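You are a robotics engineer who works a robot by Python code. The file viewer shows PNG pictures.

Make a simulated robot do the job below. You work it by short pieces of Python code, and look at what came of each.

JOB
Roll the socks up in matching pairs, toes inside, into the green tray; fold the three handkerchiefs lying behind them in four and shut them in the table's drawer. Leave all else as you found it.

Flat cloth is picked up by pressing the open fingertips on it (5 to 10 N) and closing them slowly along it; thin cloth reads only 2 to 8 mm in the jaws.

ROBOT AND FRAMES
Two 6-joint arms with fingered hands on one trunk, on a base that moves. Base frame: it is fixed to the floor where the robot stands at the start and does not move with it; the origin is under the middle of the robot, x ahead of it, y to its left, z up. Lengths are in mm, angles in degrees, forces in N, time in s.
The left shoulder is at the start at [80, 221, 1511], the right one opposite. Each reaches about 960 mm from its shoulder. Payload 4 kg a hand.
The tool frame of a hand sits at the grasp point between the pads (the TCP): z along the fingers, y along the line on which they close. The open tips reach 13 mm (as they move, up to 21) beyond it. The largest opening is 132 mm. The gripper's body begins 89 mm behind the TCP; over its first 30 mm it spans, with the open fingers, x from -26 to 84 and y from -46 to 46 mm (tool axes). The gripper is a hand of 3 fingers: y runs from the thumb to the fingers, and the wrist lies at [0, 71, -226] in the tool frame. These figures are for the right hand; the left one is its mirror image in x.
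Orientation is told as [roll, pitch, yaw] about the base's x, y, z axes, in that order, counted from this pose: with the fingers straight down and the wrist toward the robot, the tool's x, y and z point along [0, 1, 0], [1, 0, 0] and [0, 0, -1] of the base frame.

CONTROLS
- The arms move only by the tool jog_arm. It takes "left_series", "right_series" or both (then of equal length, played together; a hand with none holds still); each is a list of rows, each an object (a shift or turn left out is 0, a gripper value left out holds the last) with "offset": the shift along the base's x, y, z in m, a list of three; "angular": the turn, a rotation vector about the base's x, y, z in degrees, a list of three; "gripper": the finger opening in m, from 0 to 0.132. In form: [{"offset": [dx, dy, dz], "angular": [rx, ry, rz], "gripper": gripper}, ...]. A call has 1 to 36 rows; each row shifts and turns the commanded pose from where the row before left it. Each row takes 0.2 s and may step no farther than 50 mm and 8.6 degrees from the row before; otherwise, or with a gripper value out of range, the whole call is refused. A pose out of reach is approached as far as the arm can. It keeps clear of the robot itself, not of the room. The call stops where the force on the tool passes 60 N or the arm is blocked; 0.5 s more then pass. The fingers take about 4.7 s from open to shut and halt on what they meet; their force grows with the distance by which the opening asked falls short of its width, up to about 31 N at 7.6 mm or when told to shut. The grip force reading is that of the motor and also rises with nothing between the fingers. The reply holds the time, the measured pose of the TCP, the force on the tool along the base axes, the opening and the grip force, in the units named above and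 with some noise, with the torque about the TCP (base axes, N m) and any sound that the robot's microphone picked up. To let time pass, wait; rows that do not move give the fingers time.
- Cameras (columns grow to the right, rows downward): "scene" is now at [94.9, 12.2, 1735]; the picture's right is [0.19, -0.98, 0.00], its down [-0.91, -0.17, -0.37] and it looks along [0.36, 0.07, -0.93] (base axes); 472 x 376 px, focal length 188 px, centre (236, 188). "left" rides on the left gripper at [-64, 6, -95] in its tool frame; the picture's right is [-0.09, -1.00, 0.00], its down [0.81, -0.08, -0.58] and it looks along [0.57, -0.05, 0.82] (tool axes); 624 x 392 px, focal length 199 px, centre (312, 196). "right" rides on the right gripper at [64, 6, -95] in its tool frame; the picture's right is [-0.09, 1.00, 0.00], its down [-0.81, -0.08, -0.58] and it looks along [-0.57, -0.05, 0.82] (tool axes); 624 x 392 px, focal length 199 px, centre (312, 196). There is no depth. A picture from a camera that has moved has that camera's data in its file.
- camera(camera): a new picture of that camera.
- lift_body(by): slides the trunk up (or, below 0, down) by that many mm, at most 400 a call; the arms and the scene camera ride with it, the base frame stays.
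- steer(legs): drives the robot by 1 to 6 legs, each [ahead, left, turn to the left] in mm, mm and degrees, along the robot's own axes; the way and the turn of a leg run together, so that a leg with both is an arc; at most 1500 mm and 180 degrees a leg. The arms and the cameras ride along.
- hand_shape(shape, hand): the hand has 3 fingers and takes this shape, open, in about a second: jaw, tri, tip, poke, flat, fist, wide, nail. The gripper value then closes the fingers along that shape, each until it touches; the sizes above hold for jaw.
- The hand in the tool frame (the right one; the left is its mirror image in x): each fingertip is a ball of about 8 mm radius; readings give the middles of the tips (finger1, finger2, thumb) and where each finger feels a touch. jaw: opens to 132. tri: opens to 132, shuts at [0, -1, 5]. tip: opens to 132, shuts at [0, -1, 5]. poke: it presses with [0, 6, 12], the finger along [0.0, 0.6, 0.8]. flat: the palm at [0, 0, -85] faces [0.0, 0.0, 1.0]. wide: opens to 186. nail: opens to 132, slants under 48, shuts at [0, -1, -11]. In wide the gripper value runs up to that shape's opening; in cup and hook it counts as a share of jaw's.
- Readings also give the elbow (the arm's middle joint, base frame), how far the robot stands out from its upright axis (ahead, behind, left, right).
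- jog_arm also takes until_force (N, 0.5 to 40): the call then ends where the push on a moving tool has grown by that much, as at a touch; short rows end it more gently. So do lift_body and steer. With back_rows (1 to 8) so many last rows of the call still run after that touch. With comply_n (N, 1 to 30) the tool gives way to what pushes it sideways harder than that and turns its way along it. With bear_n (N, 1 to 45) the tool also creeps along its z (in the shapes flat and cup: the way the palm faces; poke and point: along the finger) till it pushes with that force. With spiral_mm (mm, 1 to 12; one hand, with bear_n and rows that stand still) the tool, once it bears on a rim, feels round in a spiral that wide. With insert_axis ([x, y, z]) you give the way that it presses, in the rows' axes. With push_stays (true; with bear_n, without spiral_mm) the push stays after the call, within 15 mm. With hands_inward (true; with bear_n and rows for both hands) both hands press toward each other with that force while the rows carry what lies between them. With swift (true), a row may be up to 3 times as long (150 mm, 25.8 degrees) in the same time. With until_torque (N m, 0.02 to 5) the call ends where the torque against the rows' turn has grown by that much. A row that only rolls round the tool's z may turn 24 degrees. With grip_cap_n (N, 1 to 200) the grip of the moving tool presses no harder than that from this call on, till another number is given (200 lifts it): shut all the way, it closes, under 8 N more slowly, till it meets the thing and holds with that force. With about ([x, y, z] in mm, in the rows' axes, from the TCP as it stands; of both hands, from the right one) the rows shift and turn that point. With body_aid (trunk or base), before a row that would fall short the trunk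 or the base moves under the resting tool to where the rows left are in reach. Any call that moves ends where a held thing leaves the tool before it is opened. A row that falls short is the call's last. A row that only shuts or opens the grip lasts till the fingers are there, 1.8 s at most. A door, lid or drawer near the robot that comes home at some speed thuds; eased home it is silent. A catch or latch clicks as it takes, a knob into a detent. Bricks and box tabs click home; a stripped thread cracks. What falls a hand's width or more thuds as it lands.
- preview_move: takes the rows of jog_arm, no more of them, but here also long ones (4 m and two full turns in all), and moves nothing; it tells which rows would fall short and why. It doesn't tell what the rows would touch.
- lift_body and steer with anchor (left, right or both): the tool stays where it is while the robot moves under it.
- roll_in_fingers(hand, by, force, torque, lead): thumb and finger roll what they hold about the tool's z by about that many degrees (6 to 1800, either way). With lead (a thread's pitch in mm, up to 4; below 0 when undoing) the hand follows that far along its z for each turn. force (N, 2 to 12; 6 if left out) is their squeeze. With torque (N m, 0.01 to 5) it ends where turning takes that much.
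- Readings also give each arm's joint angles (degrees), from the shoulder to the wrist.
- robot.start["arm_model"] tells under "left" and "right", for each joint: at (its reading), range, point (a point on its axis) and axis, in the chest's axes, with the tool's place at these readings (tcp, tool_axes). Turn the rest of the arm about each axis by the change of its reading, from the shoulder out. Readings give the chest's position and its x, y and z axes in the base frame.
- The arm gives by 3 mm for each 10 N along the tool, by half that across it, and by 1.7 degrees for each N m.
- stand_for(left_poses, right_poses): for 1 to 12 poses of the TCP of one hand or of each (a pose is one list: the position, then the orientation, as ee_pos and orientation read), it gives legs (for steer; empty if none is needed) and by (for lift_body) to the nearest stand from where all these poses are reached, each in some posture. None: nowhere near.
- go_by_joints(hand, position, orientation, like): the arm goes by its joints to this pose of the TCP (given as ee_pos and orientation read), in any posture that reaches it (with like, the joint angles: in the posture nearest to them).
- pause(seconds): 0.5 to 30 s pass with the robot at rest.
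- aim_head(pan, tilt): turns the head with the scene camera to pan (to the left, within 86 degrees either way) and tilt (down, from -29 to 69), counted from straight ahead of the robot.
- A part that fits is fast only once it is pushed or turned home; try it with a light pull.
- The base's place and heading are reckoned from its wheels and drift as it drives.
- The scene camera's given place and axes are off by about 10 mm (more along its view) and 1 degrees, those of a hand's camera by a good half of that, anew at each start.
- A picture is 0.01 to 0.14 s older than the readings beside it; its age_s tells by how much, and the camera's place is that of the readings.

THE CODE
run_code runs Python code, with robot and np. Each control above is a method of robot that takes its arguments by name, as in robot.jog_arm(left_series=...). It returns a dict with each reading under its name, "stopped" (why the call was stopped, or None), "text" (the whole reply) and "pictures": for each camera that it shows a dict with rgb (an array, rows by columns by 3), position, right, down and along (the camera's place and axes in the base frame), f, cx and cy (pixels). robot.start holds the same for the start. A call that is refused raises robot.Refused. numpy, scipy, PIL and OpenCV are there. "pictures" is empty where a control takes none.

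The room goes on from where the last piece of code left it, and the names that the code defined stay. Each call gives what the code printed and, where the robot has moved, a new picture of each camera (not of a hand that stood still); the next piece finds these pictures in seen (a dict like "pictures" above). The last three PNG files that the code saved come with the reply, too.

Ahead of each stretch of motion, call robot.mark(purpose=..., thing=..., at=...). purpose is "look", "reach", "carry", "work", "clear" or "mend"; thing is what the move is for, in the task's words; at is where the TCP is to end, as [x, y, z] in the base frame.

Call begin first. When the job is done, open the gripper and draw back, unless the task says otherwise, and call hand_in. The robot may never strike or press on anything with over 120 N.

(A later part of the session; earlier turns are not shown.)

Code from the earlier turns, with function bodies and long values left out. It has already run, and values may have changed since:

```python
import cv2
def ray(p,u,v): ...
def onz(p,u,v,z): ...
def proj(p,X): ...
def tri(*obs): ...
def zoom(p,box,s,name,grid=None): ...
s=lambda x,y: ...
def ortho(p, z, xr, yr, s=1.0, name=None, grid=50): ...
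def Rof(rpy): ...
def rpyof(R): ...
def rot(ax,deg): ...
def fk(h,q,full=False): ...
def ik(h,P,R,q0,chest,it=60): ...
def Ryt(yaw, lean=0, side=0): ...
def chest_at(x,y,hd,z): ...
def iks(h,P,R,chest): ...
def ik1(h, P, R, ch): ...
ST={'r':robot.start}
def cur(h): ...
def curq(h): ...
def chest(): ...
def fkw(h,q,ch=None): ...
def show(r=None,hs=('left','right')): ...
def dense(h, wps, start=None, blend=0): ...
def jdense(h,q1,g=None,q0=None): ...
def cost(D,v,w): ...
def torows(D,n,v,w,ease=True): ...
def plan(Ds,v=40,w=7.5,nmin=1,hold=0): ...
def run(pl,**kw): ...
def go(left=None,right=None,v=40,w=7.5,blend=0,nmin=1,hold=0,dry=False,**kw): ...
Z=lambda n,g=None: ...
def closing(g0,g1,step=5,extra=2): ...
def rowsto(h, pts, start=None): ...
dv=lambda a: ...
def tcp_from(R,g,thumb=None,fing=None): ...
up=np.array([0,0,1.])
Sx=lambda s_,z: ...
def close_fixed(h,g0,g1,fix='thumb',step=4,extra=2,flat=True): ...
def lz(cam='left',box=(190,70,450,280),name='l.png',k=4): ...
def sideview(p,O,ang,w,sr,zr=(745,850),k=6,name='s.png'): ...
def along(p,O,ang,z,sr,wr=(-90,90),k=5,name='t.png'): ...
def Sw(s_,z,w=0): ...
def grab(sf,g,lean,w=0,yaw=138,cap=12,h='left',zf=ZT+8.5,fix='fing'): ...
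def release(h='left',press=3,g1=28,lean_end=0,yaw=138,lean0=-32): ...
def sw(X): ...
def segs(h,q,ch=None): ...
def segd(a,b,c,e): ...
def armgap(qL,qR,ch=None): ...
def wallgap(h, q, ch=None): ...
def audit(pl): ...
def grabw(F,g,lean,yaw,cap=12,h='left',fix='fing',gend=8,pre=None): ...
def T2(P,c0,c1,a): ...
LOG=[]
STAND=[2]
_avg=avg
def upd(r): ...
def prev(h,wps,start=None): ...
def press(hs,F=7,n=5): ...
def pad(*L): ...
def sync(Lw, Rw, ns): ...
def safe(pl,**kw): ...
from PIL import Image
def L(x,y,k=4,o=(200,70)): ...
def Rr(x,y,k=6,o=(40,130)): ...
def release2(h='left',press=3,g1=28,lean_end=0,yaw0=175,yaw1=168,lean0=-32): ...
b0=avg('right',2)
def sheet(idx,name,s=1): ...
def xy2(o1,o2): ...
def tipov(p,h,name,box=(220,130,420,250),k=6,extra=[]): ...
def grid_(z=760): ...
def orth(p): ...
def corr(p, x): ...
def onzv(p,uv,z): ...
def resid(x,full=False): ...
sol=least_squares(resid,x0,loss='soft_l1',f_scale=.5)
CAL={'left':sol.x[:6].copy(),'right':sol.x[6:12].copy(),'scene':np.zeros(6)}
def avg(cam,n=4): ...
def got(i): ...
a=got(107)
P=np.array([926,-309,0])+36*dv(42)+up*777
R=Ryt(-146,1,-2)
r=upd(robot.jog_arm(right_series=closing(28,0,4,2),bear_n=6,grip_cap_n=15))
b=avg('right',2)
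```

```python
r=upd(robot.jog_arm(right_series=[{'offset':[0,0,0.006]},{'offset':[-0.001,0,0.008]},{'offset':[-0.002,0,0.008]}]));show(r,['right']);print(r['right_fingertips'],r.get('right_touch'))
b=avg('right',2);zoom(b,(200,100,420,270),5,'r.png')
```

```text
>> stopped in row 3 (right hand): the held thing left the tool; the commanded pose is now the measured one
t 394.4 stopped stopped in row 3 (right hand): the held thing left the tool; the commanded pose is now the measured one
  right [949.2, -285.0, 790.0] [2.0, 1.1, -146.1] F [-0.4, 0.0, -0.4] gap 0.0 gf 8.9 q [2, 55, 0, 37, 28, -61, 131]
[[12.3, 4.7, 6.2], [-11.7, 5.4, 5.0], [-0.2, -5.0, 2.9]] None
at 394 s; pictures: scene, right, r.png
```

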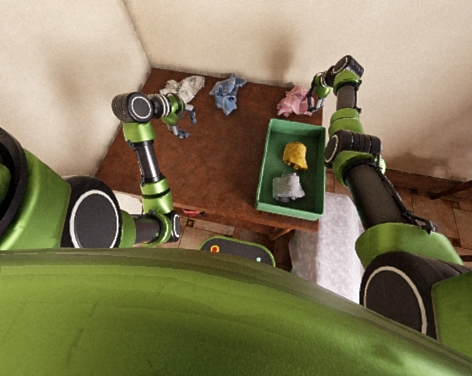

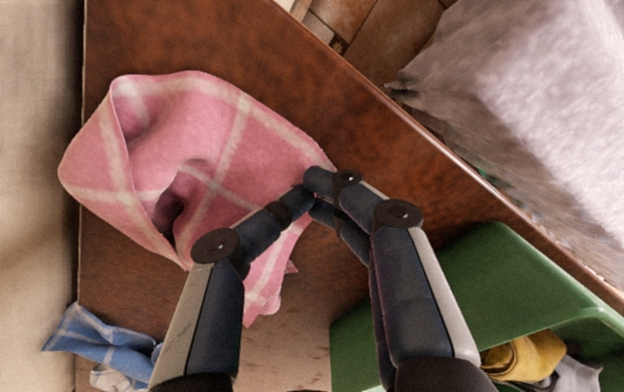

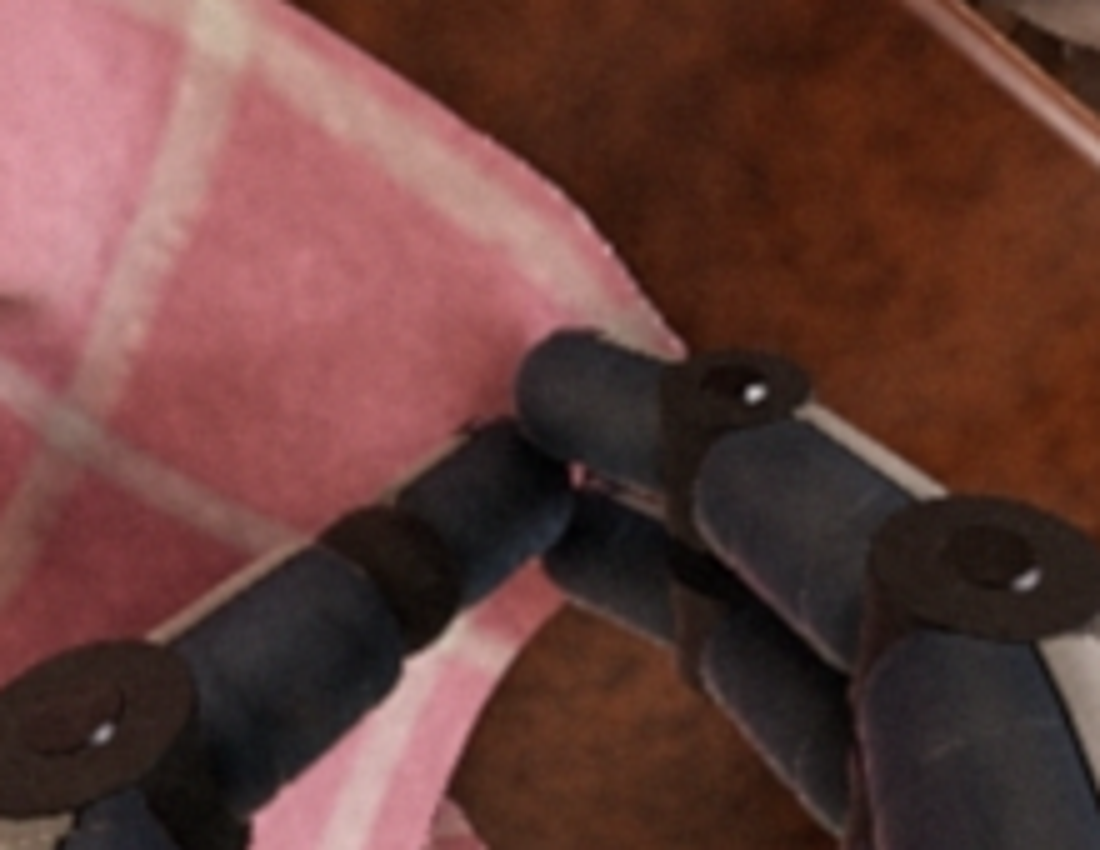

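```python
robot.mark(purpose='mend',thing='pink handkerchief',at=[964,-275,775])
r=upd(robot.jog_arm(right_series=[{'offset':[0.002,0.002,0.006],'gripper':0.05},{'offset':[0.002,0.002,0.005],'gripper':0.05},{'gripper':0.05}]));show(r,['right'])
b=avg('right',2);zoom(b,(200,100,420,270),5,'r.png');ortho(b,762,(880,1080),(-360,-160),5,'t.png',20);
```

```text
t 395.4 stopped None
  right [953.2, -280.8, 801.0] [1.9, 1.0, -146.1] F [-0.6, -0.2, -0.1] gap 47.7 gf 0.0 q [2, 56, 0, 37, 28, -62, 132]
at 395 s; pictures: scene, right, r.png, t.png
```

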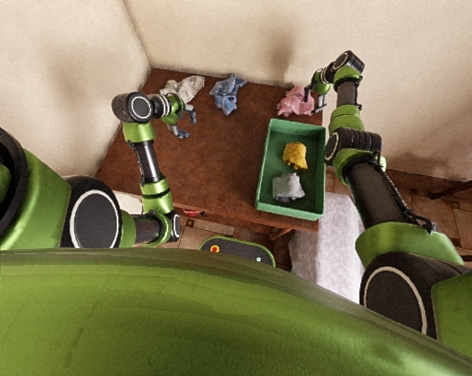

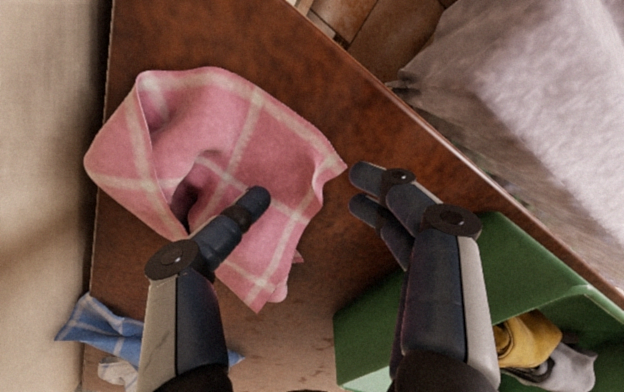

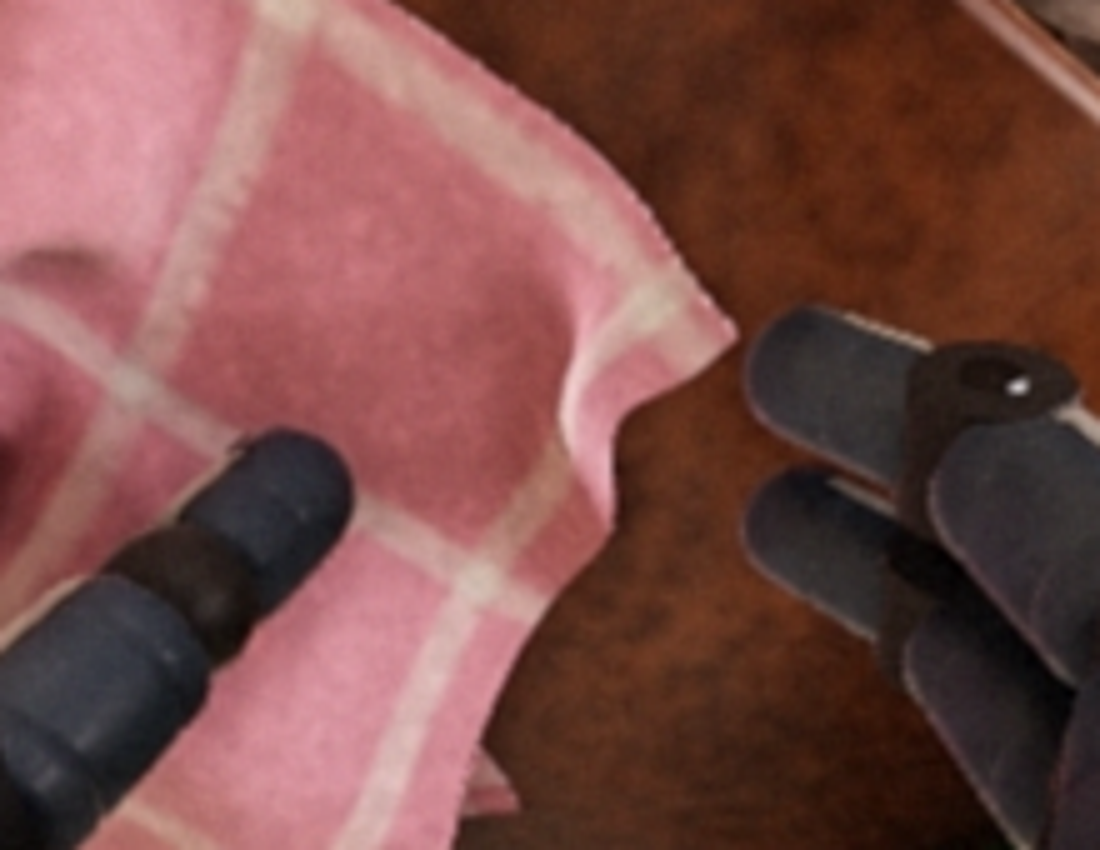

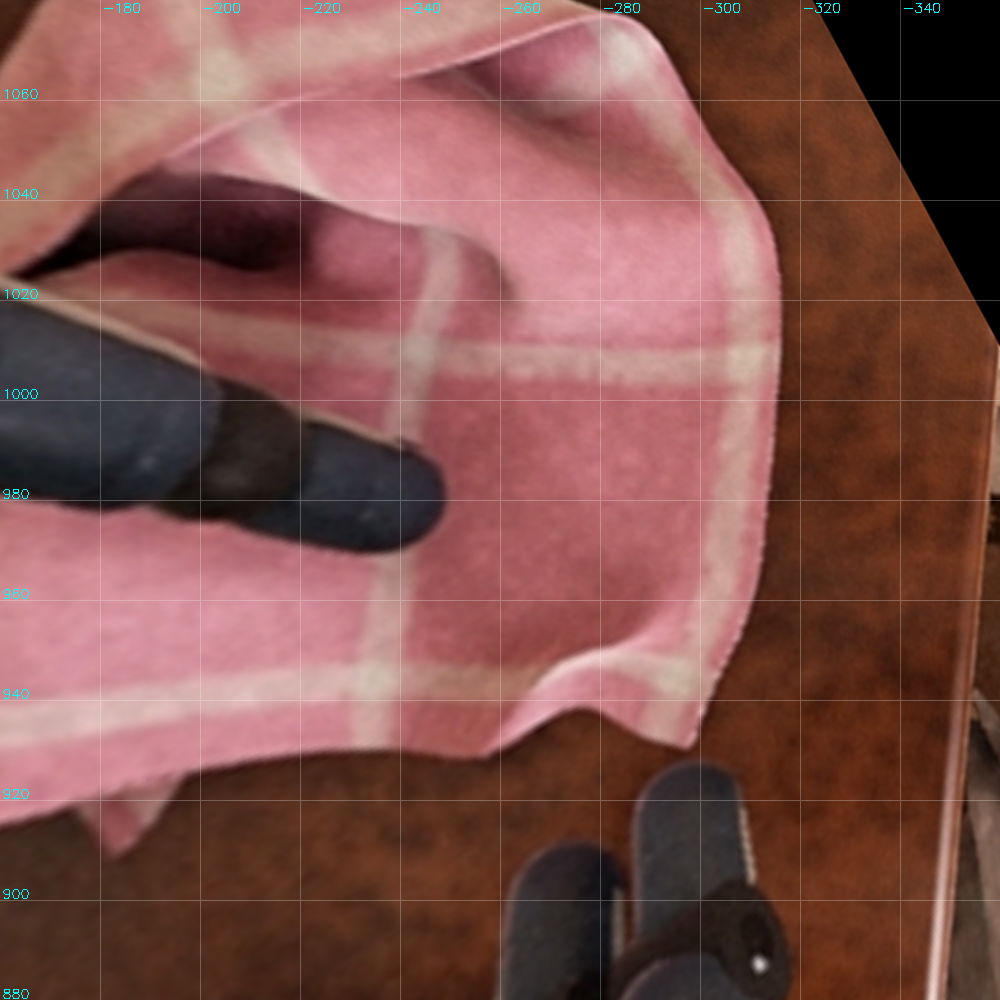

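```python
P=np.array([968,-271,779.]);R=Ryt(-148,0,-3)
print(ik1('right',P-up*8,R,chest()),prev('right',[(P+up*15,R),(P-up*9,R)]))
r=go(right=[(P+up*14,R,50),(P,R,50)],v=16,blend=10)
r=press(['right'],8);show(r,['right']);print(r['right_fingertips'],r.get('right_touch'))
b0=avg('right',2)
r=upd(robot.jog_arm(right_series=closing(50,20,4,0),bear_n=8));show(r,['right']);print(r['right_fingertips'],r.get('right_touch'))
b=avg('right',2);zoom(b0,(200,100,420,270),5,'t.png');zoom(b,(200,100,420,270),5,'r.png')
```

```text
(array([ -0.21088224,  71.01165527,   0.        ,   2.        ,
        31.66117044, -41.39311339, 123.68968903]), np.False_, np.float64(0.0)) right hand would fall short: row 2 (row 2: the arm is stretched; short by 15.0 mm and 0.0 degrees; the last pose is in reach with the trunk moved by -50.0 mm; with body_aid the robot looks for a place from which the rows are in reach)
plan right n 3 margin 4 bad rows [2] [ -0.  69.   0.   6.  30. -44. 126.]
t 398.7 stopped None
  left [698.3, 208.7, 886.2] [0.5, 18.0, 147.8] F [1.7, 0.2, -0.2] gap 34.1 gf 0.0 q [19, 5, 0, 132, 38, -89, 151]
  right [965.0, -272.9, 775.0] [3.1, 0.1, -148.0] F [0.1, -1.6, 3.8] gap 48.2 gf 0.1 q [0, 66, 0, 12, 30, -47, 127]
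   right_touch [None, [-15.7, 33.3, 13.5], None]
Traceback (most recent call last):
  File "code128", line 4, in <module>
    r=press(['right'],8);show(r,['right']);print(r['right_fingertips'],r.get('right_touch'))
  File "code65", line 6, in press
    show(r);raise RuntimeError('no contact')
            ^^^^^^^^^^^^^^^^^^^^^^^^^^^^^^^^
RuntimeError: no contact
at 399 s; pictures: scene, right
```

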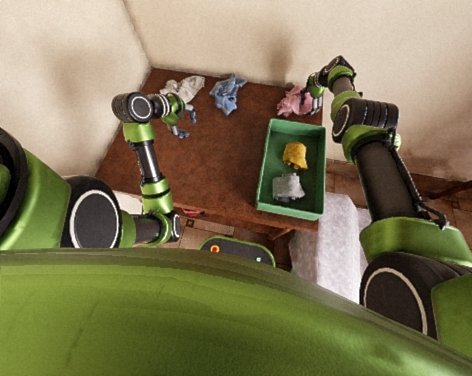

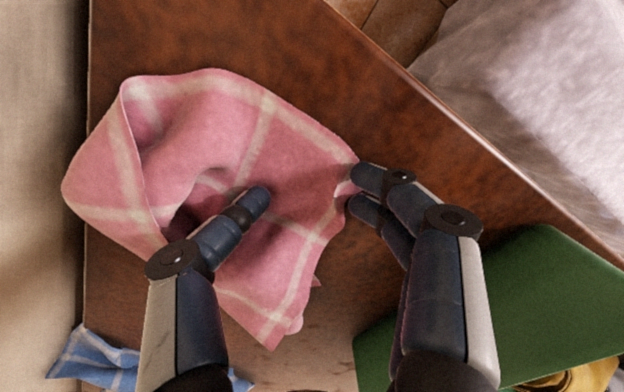

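```python
r=upd(robot.lift_body(by=-55,anchor='both'));show(r);print(r['chest position'])
P,R=cur('right');R=Ryt(-148,-1,0);P=np.array([966,-272,777.])
print(ik1('right',P-up*7,R,chest()),prev('right',[(P,R),(P-up*8,R)]))
```

```text
t 400.4 stopped None
  left [698.4, 208.9, 886.0] [0.5, 18.0, 147.8] F [1.4, 0.3, -0.3] gap 34.1 gf 0.0 q [19, 5, 0, 132, 38, -89, 151]
  right [964.5, -272.9, 774.6] [3.0, 0.1, -148.0] F [-0.2, 0.1, 5.0] gap 50.8 gf 0.0 q [0, 66, 0, 11, 30, -47, 127]
   right_touch [None, [-15.8, 32.4, 13.6], None]
[158.0, -6.8, 1225.9]
(array([  0.48676659,  67.39470043,   0.        ,   9.38328538,
        30.08102074, -48.23186643, 128.03556757]), np.False_, np.float64(7.383285383804825)) right hand would fall short: row 1 (row 1: the arm is stretched; short by 3.0 mm and 3.0 degrees; the last pose is in reach with the trunk moved by -50.0 mm; with body_aid the robot looks for a place from which the rows are in reach)
at 400 s; pictures: scene
```

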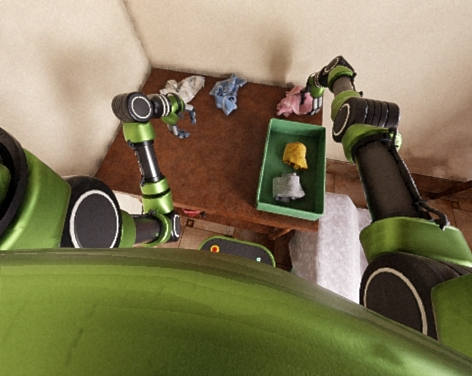

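```python
print(r['text'])
```

```text
time: 400.4
left_ee_pos: [698.4, 208.9, 886.0]
left_orientation: [0.5, 18.0, 147.8]
left_wrist_force: [1.4, 0.3, -0.3]
left_moment: [-0.05, 0.18, -0.06]
left_finger_gap: 34.1
left_grip_force: 0.0
left_shape: jaw
left_fingertips: [[-12.5, 25.4, 4.4], [11.7, 25.2, 5.1], [-0.4, -26.0, 4.9]]
left_joint angles: [19.0, 5.4, 0.0, 131.5, 37.7, -89.0, 151.0]
left_elbow: [326.0, 222.0, 856.0]
right_ee_pos: [964.5, -272.9, 774.6]
right_orientation: [3.0, 0.1, -148.0]
right_wrist_force: [-0.2, 0.1, 5.0]
right_moment: [-0.02, 0.06, 0.0]
right_finger_gap: 50.8
right_grip_force: 0.0
right_shape: jaw
right_fingertips: [[11.8, 32.9, 5.0], [-12.2, 31.6, 5.9], [0.9, -35.0, 4.2]]
right_touch: [-, [-15.8, 32.4, 13.6], -]
right_joint angles: [0.1, 66.5, 0.0, 11.3, 29.6, -46.7, 126.8]
right_elbow: [571.0, -269.0, 1111.0]
right hand out of reach, approached as far as the arm can: row 1
trunk travel left (down, up): [-479.0, 361.0]
robot x, y, heading: [154.1, -6.2, -5.5]
stands out: [890.0, 290.0, 390.0, 290.0]
chest position: [158.0, -6.8, 1225.9]
chest axes: [[0.9954, -0.0955, -0.0026], [0.0955, 0.9954, -0.0004], [0.0027, 0.0002, 1.0]]
head pan, tilt: [10.7, 68.2]
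at 400 s; pictures: none, as the robot has not moved
```

```python
r=go(right=[((958,-275,792),Ryt(-148,0,-2),50)],v=12)
r=upd(robot.lift_body(by=-60,anchor='both'));show(r);print(r['chest position'],r['left_elbow'])
R=Ryt(-148,-1,0);P=np.array([967,-271,778.])
t=prev('right',[(P,R),(P-up*9,R)]);print(t)
assert 'every' in t
r=go(right=[(P+up*6,R,50),(P,R,50)],v=14,blend=6)
r=press(['right'],8);show(r,['right']);print(r['right_fingertips'],r.get('right_touch'))
b0=avg('right',2)
r=upd(robot.jog_arm(right_series=closing(50,20,4,0),bear_n=8));show(r,['right']);print(r['right_fingertips'],r.get('right_touch'))
b=avg('right',2);zoom(b0,(200,100,420,270),5,'t.png');zoom(b,(200,100,420,270),5,'r.png')
```

```text
plan right n 3 margin 1 bad rows [2] [   9.   73.    0.   25.  105. -113. -130.]
t 403.1 stopped None
  left [698.6, 208.8, 886.4] [0.5, 18.0, 147.8] F [1.5, 0.3, 0.1] gap 34.1 gf 0.2 q [19, 13, 0, 135, 38, -98, 158]
  right [955.5, -275.2, 789.9] [2.2, -0.2, -148.0] F [-0.6, -0.1, 0.3] gap 50.8 gf 0.1 q [0, 57, 0, 43, 24, -68, 139]
[158.5, -7.0, 1165.8] [374.0, 234.0, 809.0]
every row is in reach
t 405.7 stopped None
  right [969.5, -270.1, 774.4] [0.2, -0.5, -147.9] F [-2.6, 0.7, 9.6] gap 49.3 gf 0.0 q [0, 66, 0, 22, 27, -58, 134]
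[[11.8, 32.9, 5.0], [-11.6, 33.1, 5.5], [0.4, -32.7, 4.1]] None
t 409.8 stopped None
  right [969.5, -271.3, 774.1] [0.3, -0.6, -148.0] F [-1.9, -0.1, 10.6] gap 18.7 gf 0.0 q [0, 67, 0, 21, 27, -58, 134]
   right_touch [None, [-13.5, 16.9, 14.9], [-3.1, -18.3, 13.7]]
[[11.7, 17.0, 4.7], [-11.5, 17.2, 5.3], [0.5, -16.5, 3.8]] [None, [-13.5, 16.9, 14.9], [-3.1, -18.3, 13.7]]
at 410 s; pictures: scene, right, t.png, r.png
```

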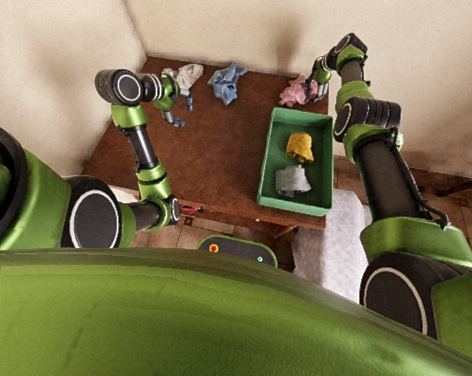

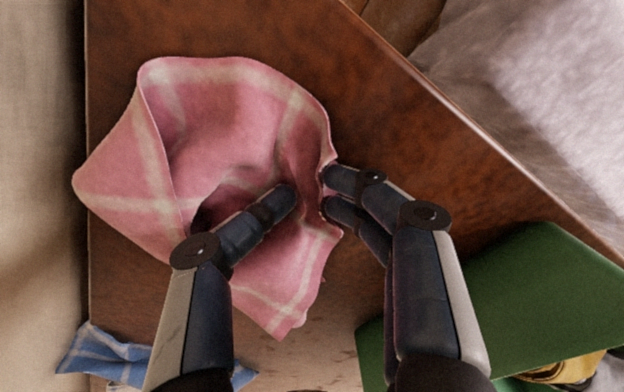

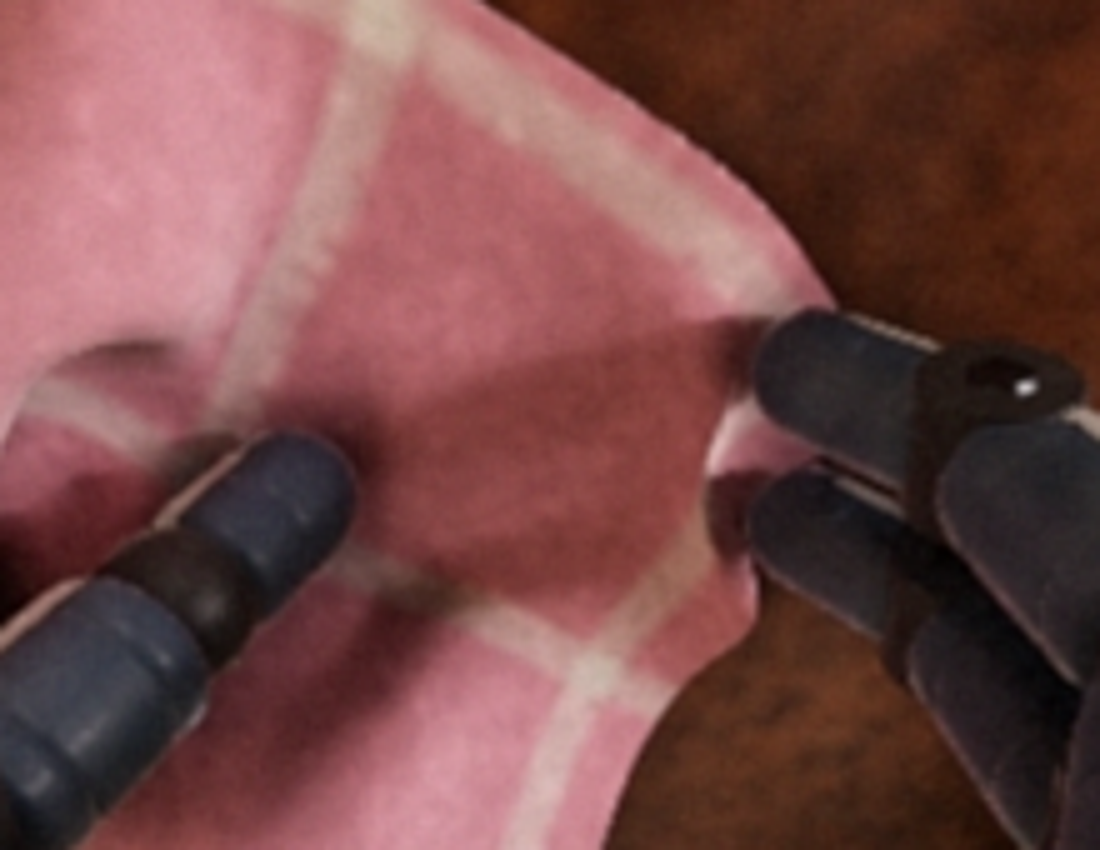

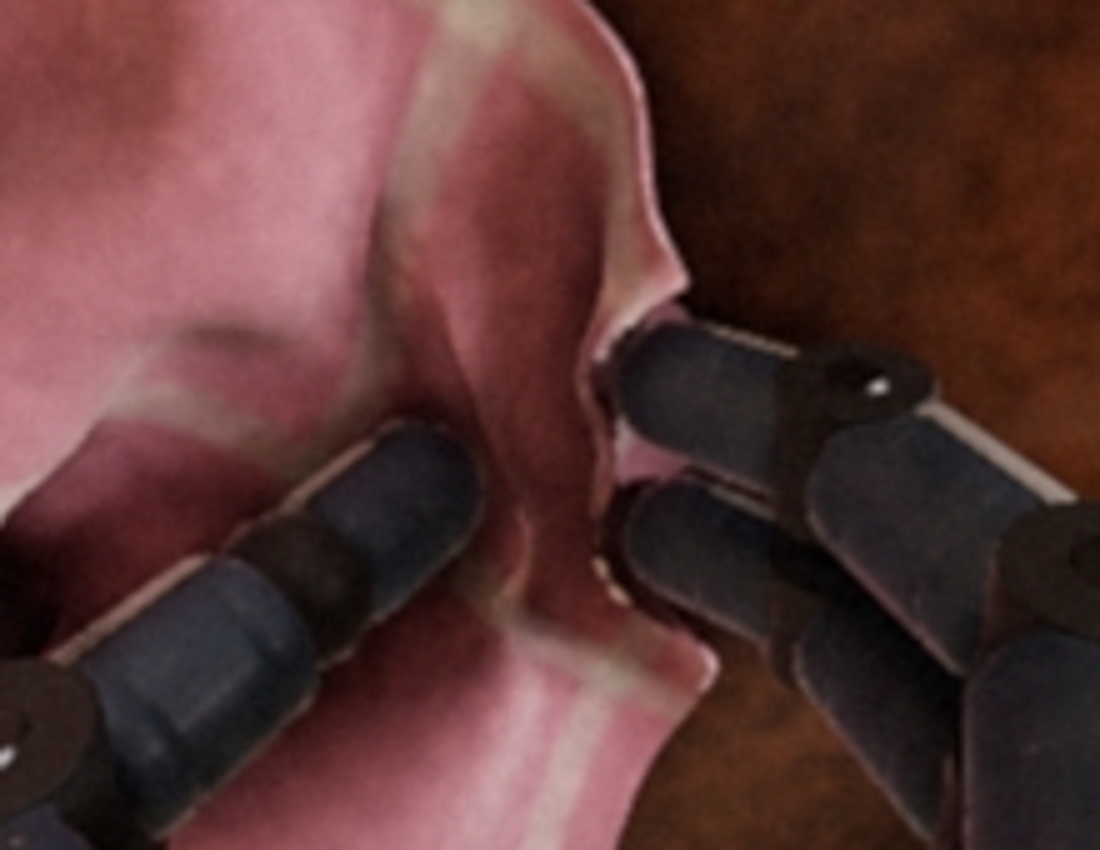

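```python
r=upd(robot.jog_arm(right_series=closing(20,0,4,2),bear_n=7,grip_cap_n=15));show(r,['right']);print(r['right_fingertips'])
r=upd(robot.jog_arm(right_series=[{'offset':[0,0,0.006]},{'offset':[-0.002,0,0.010]},{'offset':[-0.005,0,0.016]},{'offset':[-0.006,0,0.02]}]));show(r,['right']);print(r['right_fingertips'])
b=avg('right',2);zoom(b,(200,100,420,270),5,'r.png')
```

```text
t 411.8 stopped None
  right [968.8, -271.3, 771.8] [0.2, -1.0, -148.0] F [-2.0, -1.1, 7.7] gap 10.6 gf 15.4 q [0, 67, 0, 20, 27, -58, 133]
   right_touch [None, [-13.5, 7.6, 11.8], None]
[[12.3, 9.0, 3.4], [-13.1, 9.2, 3.0], [0.2, -8.3, 1.9]]
t 413.9 stopped None
  right [954.8, -270.6, 820.3] [0.0, -1.0, -148.0] F [-0.6, 0.1, -0.4] gap 9.9 gf 15.1 q [0, 60, 0, 43, 24, -72, 141]
[[12.3, 9.0, 3.4], [-12.5, 8.2, 2.9], [0.2, -8.3, 1.9]]
at 414 s; pictures: scene, right, r.png
```

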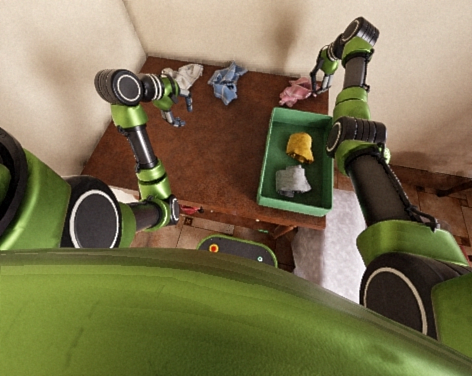

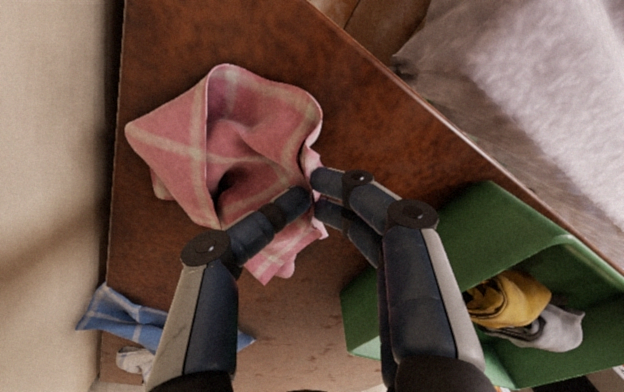

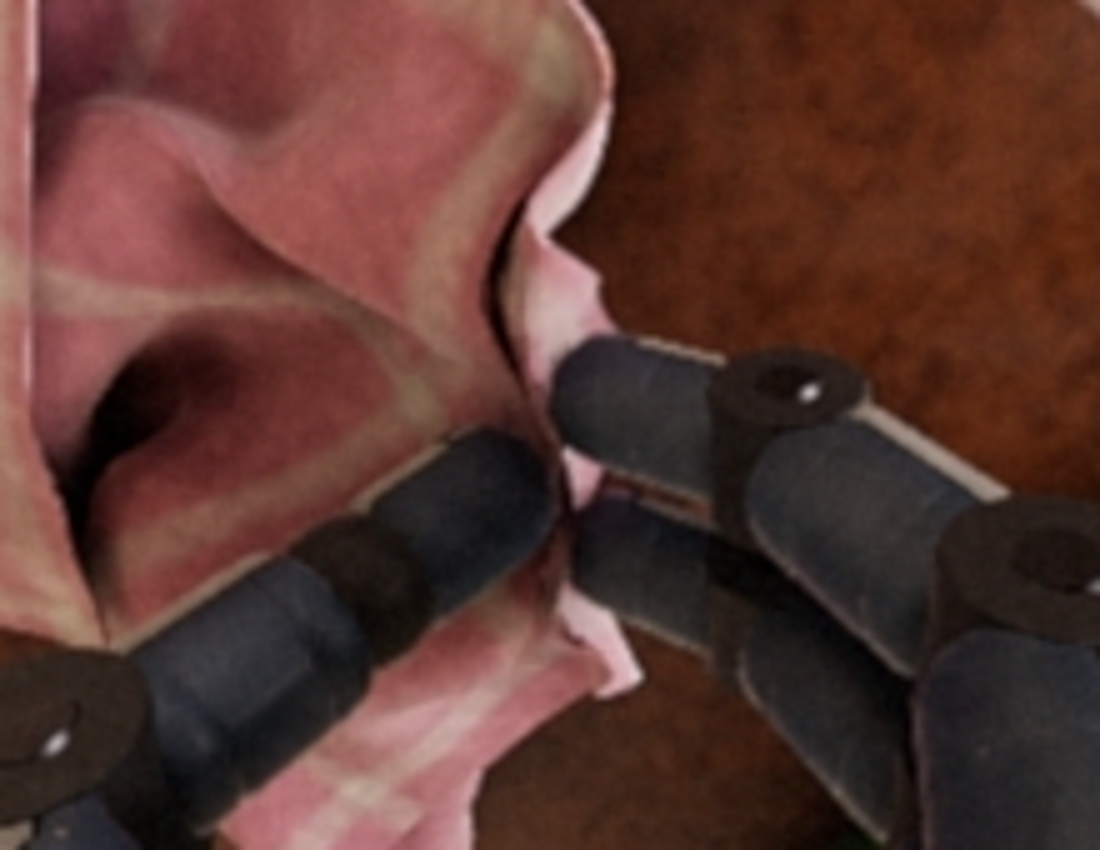

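```python
robot.mark(purpose='carry',thing='pink handkerchief',at=[720,80,1200])
r=upd(robot.lift_body(by=270));show(r);print(r['chest position'])
b=avg('right',2);a=avg('left',2);c=avg('scene',3);zoom(c,(250,50,370,170),8,'s.png')
```

```text
t 417.9 stopped None
  left [699.2, 208.7, 1155.1] [0.5, 18.0, 147.8] F [1.4, 0.3, -0.3] gap 34.1 gf 0.2 q [19, 13, 0, 135, 38, -98, 158]
  right [955.5, -271.2, 1088.8] [0.0, -1.0, -148.0] F [-0.3, 0.0, -0.2] gap 9.9 gf 14.8 q [0, 60, 0, 43, 24, -72, 141]
[159.7, -7.1, 1435.9]
at 419 s; pictures: scene, right, left, s.png
```

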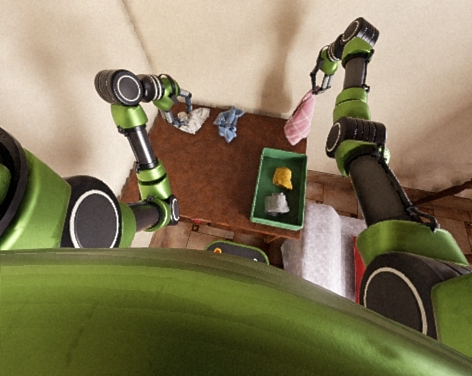

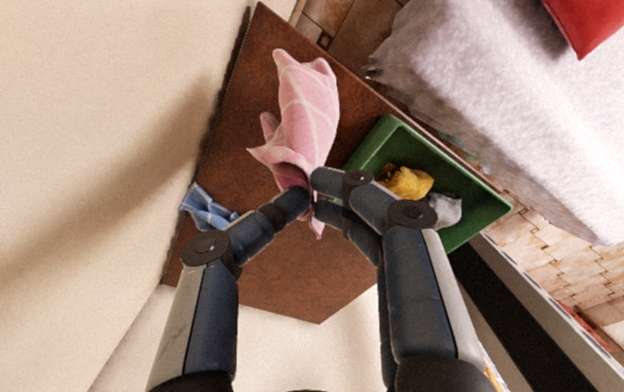

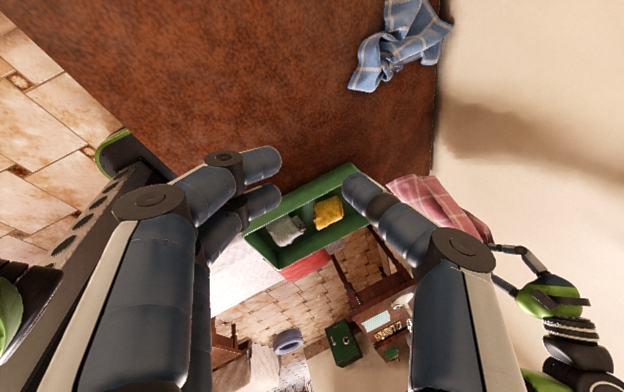

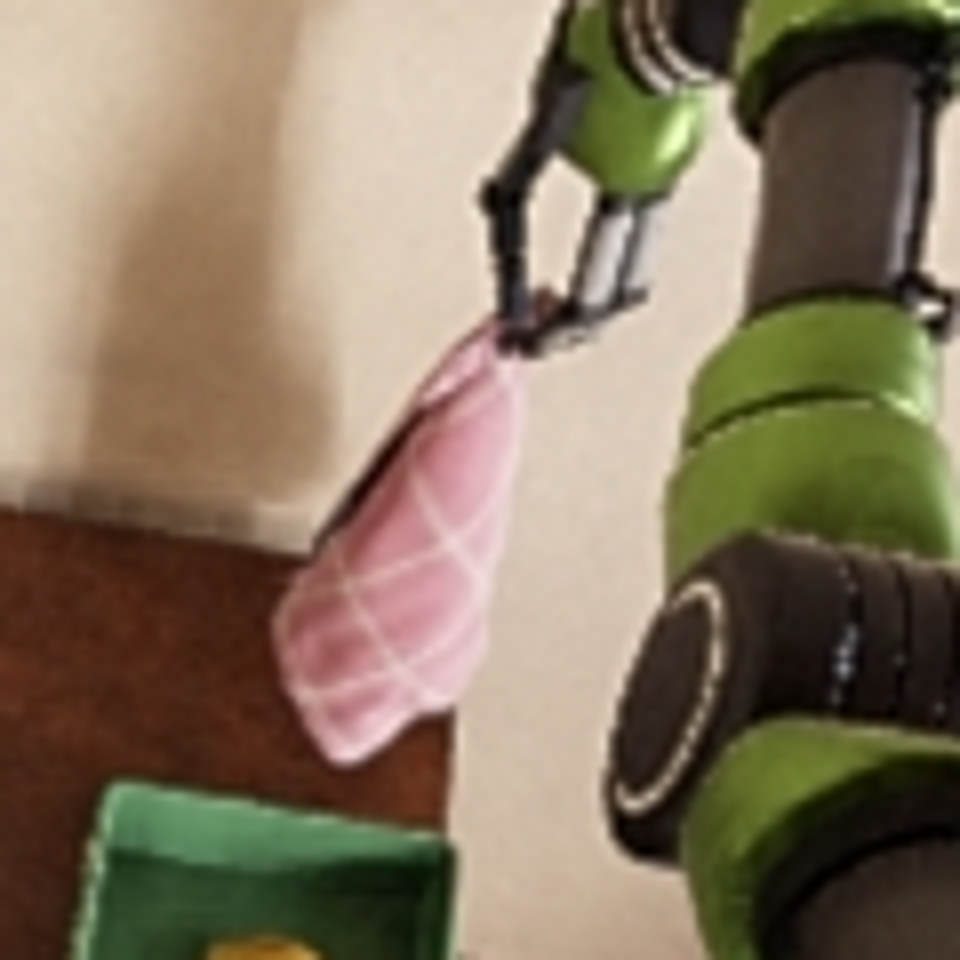

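```python
print(ST['r']['left_joint angles'])
Rw=[((900,-255,1190),Ryt(-146,12)),((720,-130,1215),Ryt(-140,28))]
Lw=[((620,170,1100),Ryt(140,30),40),((560,150,1040),Ryt(135,40),40)]
pl=plan({'left':dense('left',Lw,blend=40),'right':dense('right',Rw,blend=60)},v=30)
audit(pl);print(robot.preview_move(**pl)['text'][:300])
for h,W in(('left',Lw),('right',Rw)): print(h,ik1(h,np.array(W[-1][0],float),W[-1][1],chest()))
```

```text
[19.0, 12.9, 0.0, 135.2, 38.2, -97.9, 157.9]
rows 12 min arm gap 300 (row 11), wall gap 59, min z L 1040 R 1102
left hand would fall short: row 10, 11, 12 (row 10: the arm would meet the robot's body; short by 9.0 mm and 1.0 degrees; the last pose is in reach with the trunk moved by -500.0 mm; with body_aid the robot looks for a place from which the rows are in reach)
left fingertips at the last pose, as now 
left (array([ 33.43112203, -29.53319809,   0.        , 138.73678188,
        74.65807058, -77.49711007, 112.34679013]), np.True_, np.float64(8.263218118865893))
right (array([ -4.96544704,  21.9177362 ,   0.        , 128.68534341,
        37.03571072, -88.82357047, 161.34689964]), np.True_, np.float64(10.653100363592273))
at 421 s; pictures: scene
```

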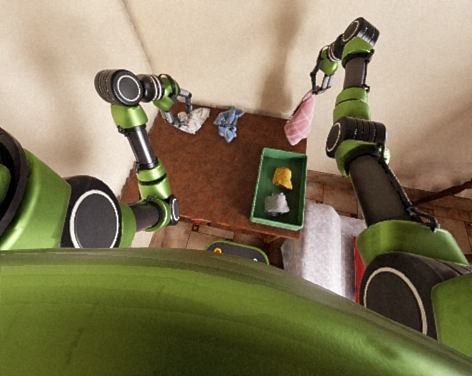

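```python
Rw=[((890,-255,1185),Ryt(-146,12)),((760,-125,1215),Ryt(-140,28))]
Lw=[((640,120,1060),Ryt(140,22),40)]
pl=plan({'left':dense('left',Lw,blend=40),'right':dense('right',Rw,blend=60)},v=30)
o=audit(pl);print(o[:,1].round());print(robot.preview_move(**pl)['text'][:300])
for h,W in(('left',Lw),('right',Rw)): print(h,ik1(h,np.array(W[-1][0],float),W[-1][1],chest()))
print(np.array(Lw[-1][0])+Lw[-1][1]@[0,71,-226])
```

```text
rows 11 min arm gap 232 (row 10), wall gap 60, min z L 1060 R 1101
[ 60.  81. 102. 126. 151. 176. 200. 224. 248. 272. 283.]
every row is in reach
left fingertips at the last pose, as now bent (base frame): [[631.0, 142.0, 1047.0], [615.0, 124.0, 1047.0], [659.0, 103.0, 1067.0]]
right fingertips at the last pose, as now bent (base frame): [[762.0, -138.0, 1210.0], [747.0, -119.0, 1210.0], [765.0, -120.0, 1219.0]]
left (array([  7.97151568,  -9.25226414,   0.        , 137.76512095,
        37.68036962, -77.39625665, 147.17627359]), np.True_, np.float64(9.234879050309985))
right (array([ -5.70362884,  25.93958189,   0.        , 121.09078566,
        36.49102382, -85.73231544, 159.51308908]), np.True_, np.float64(12.486910921519723))
[ 524.71709556  216.73384259 1242.946483  ]
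at 421 s; pictures: scene
```

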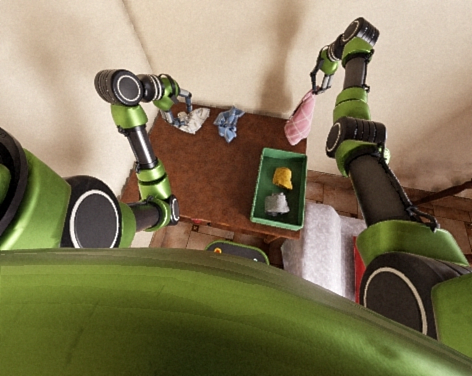

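```python
r=run(pl);show(r)
r=upd(robot.steer(legs=[[-12,200,0]]));STAND[0]+=1;show(r);print(r['robot x, y, heading'],r['chest position'])
r=upd(robot.pause(seconds=1))
b=avg('right',2);a=avg('left',2);c=avg('scene',3);zoom(c,(190,40,350,200),6,'s.png')
```

```text
t 423.6 stopped None
  left [639.7, 120.0, 1060.9] [0.1, 21.9, 140.4] F [2.0, 0.2, 0.2] gap 39.6 gf 0.1 q [8, -9, 0, 138, 37, -77, 148]
  right [759.5, -124.8, 1216.3] [0.0, 28.0, -139.9] F [-1.0, 0.3, 0.8] gap 9.7 gf 15.0 q [-6, 26, 0, 122, 36, -86, 160]
t 425.8 stopped None
  left [647.2, 320.7, 1060.7] [0.2, 22.0, 140.4] F [1.8, 0.0, 0.0] gap 39.6 gf 0.1 q [8, -9, 0, 138, 37, -77, 148]
  right [766.9, 76.4, 1216.5] [0.1, 27.9, -139.9] F [-0.8, 0.6, 0.7] gap 9.7 gf 14.8 q [-6, 26, 0, 122, 36, -86, 160]
[161.5, 193.1, -5.3] [165.5, 194.6, 1435.9]
at 428 s; pictures: scene, right, left, s.png
```

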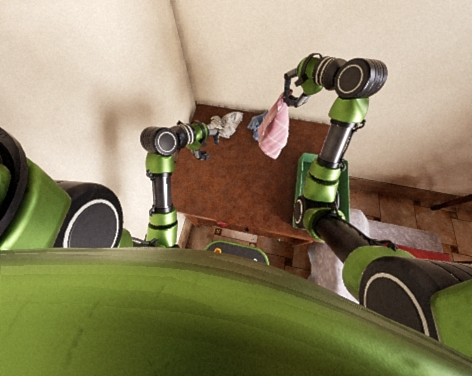

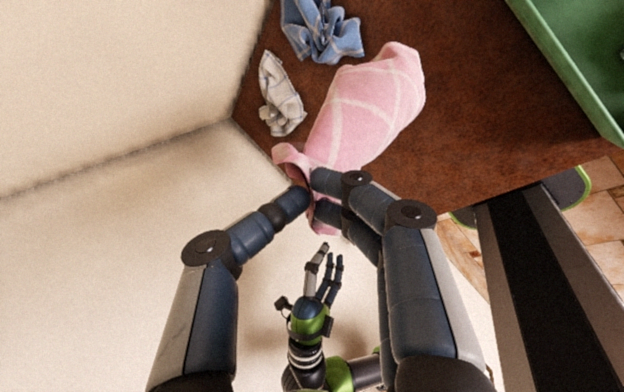

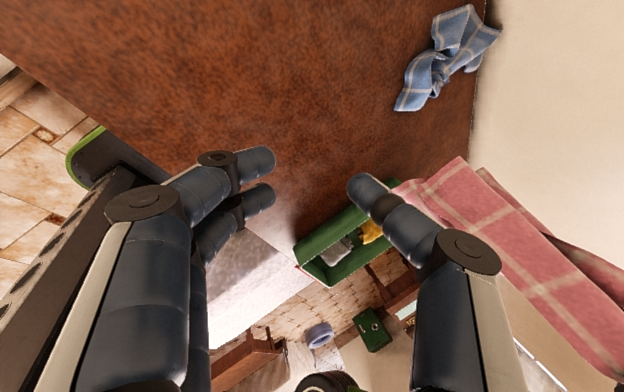

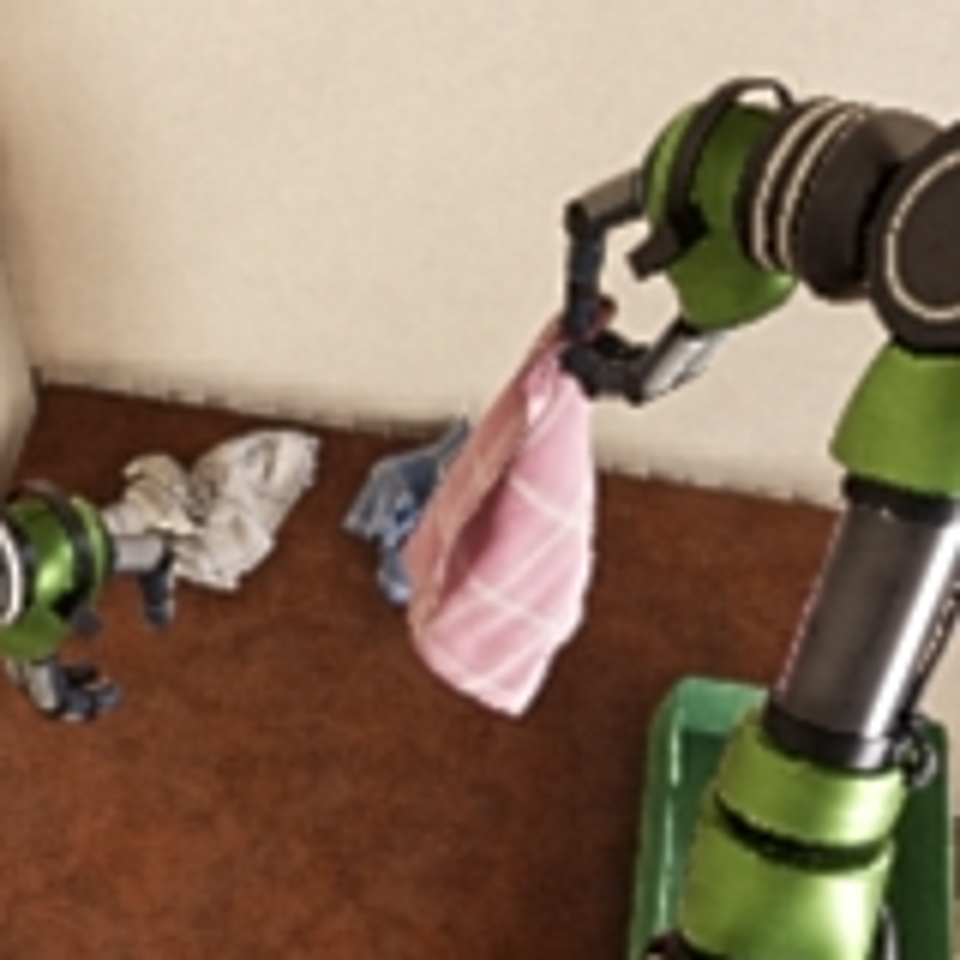

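```python
def vview(p,target,half=200,k=2.5,name='v.png',upv=None):
    # virtual upright view of a plane through target, facing the camera horizontally
    T=np.array(target,float);n=T-p['position'];n[2]=0;n/=np.linalg.norm(n);rt=np.cross(n,up)
    hw,hh=(half,half) if np.isscalar(half) else half
    ss=np.arange(-hw,hw,1/k);zs=np.arange(hh,-hh,-1/k);S_,Z_=np.meshgrid(ss,zs)
    W=T+S_[...,None]*rt+Z_[...,None]*up
    uv=proj(p,W).astype(np.float32);uv[(W-p['position'])@p['along']<1]=-99
    im=cv2.remap(np.ascontiguousarray(p['rgb']),uv[...,0]-.5,uv[...,1]-.5,cv2.INTER_CUBIC)
    for z in range(int(np.ceil((T[2]-hh)/50))*50,int(T[2]+hh),50):
        rr=int((T[2]+hh-z)*k);cv2.line(im,(0,rr),(14,rr),(0,255,255),1);cv2.putText(im,str(z),(16,rr+4),0,.45,(0,255,255),1)
    Image.fromarray(im).save(name)
    return lambda c_,r_:(p,*proj(p,T+(c_/k-hw)*rt+(hh-r_/k)*up))
a=avg('left',5)
VL=vview(a,(780,100,1020),(170,230),2.4,'l.png');zoom(a,(370,130,624,392),4,'t.png');zoom(b,(250,20,450,240),5,'r.png')
```

```text
at 431 s; pictures: l.png, t.png, r.png
```

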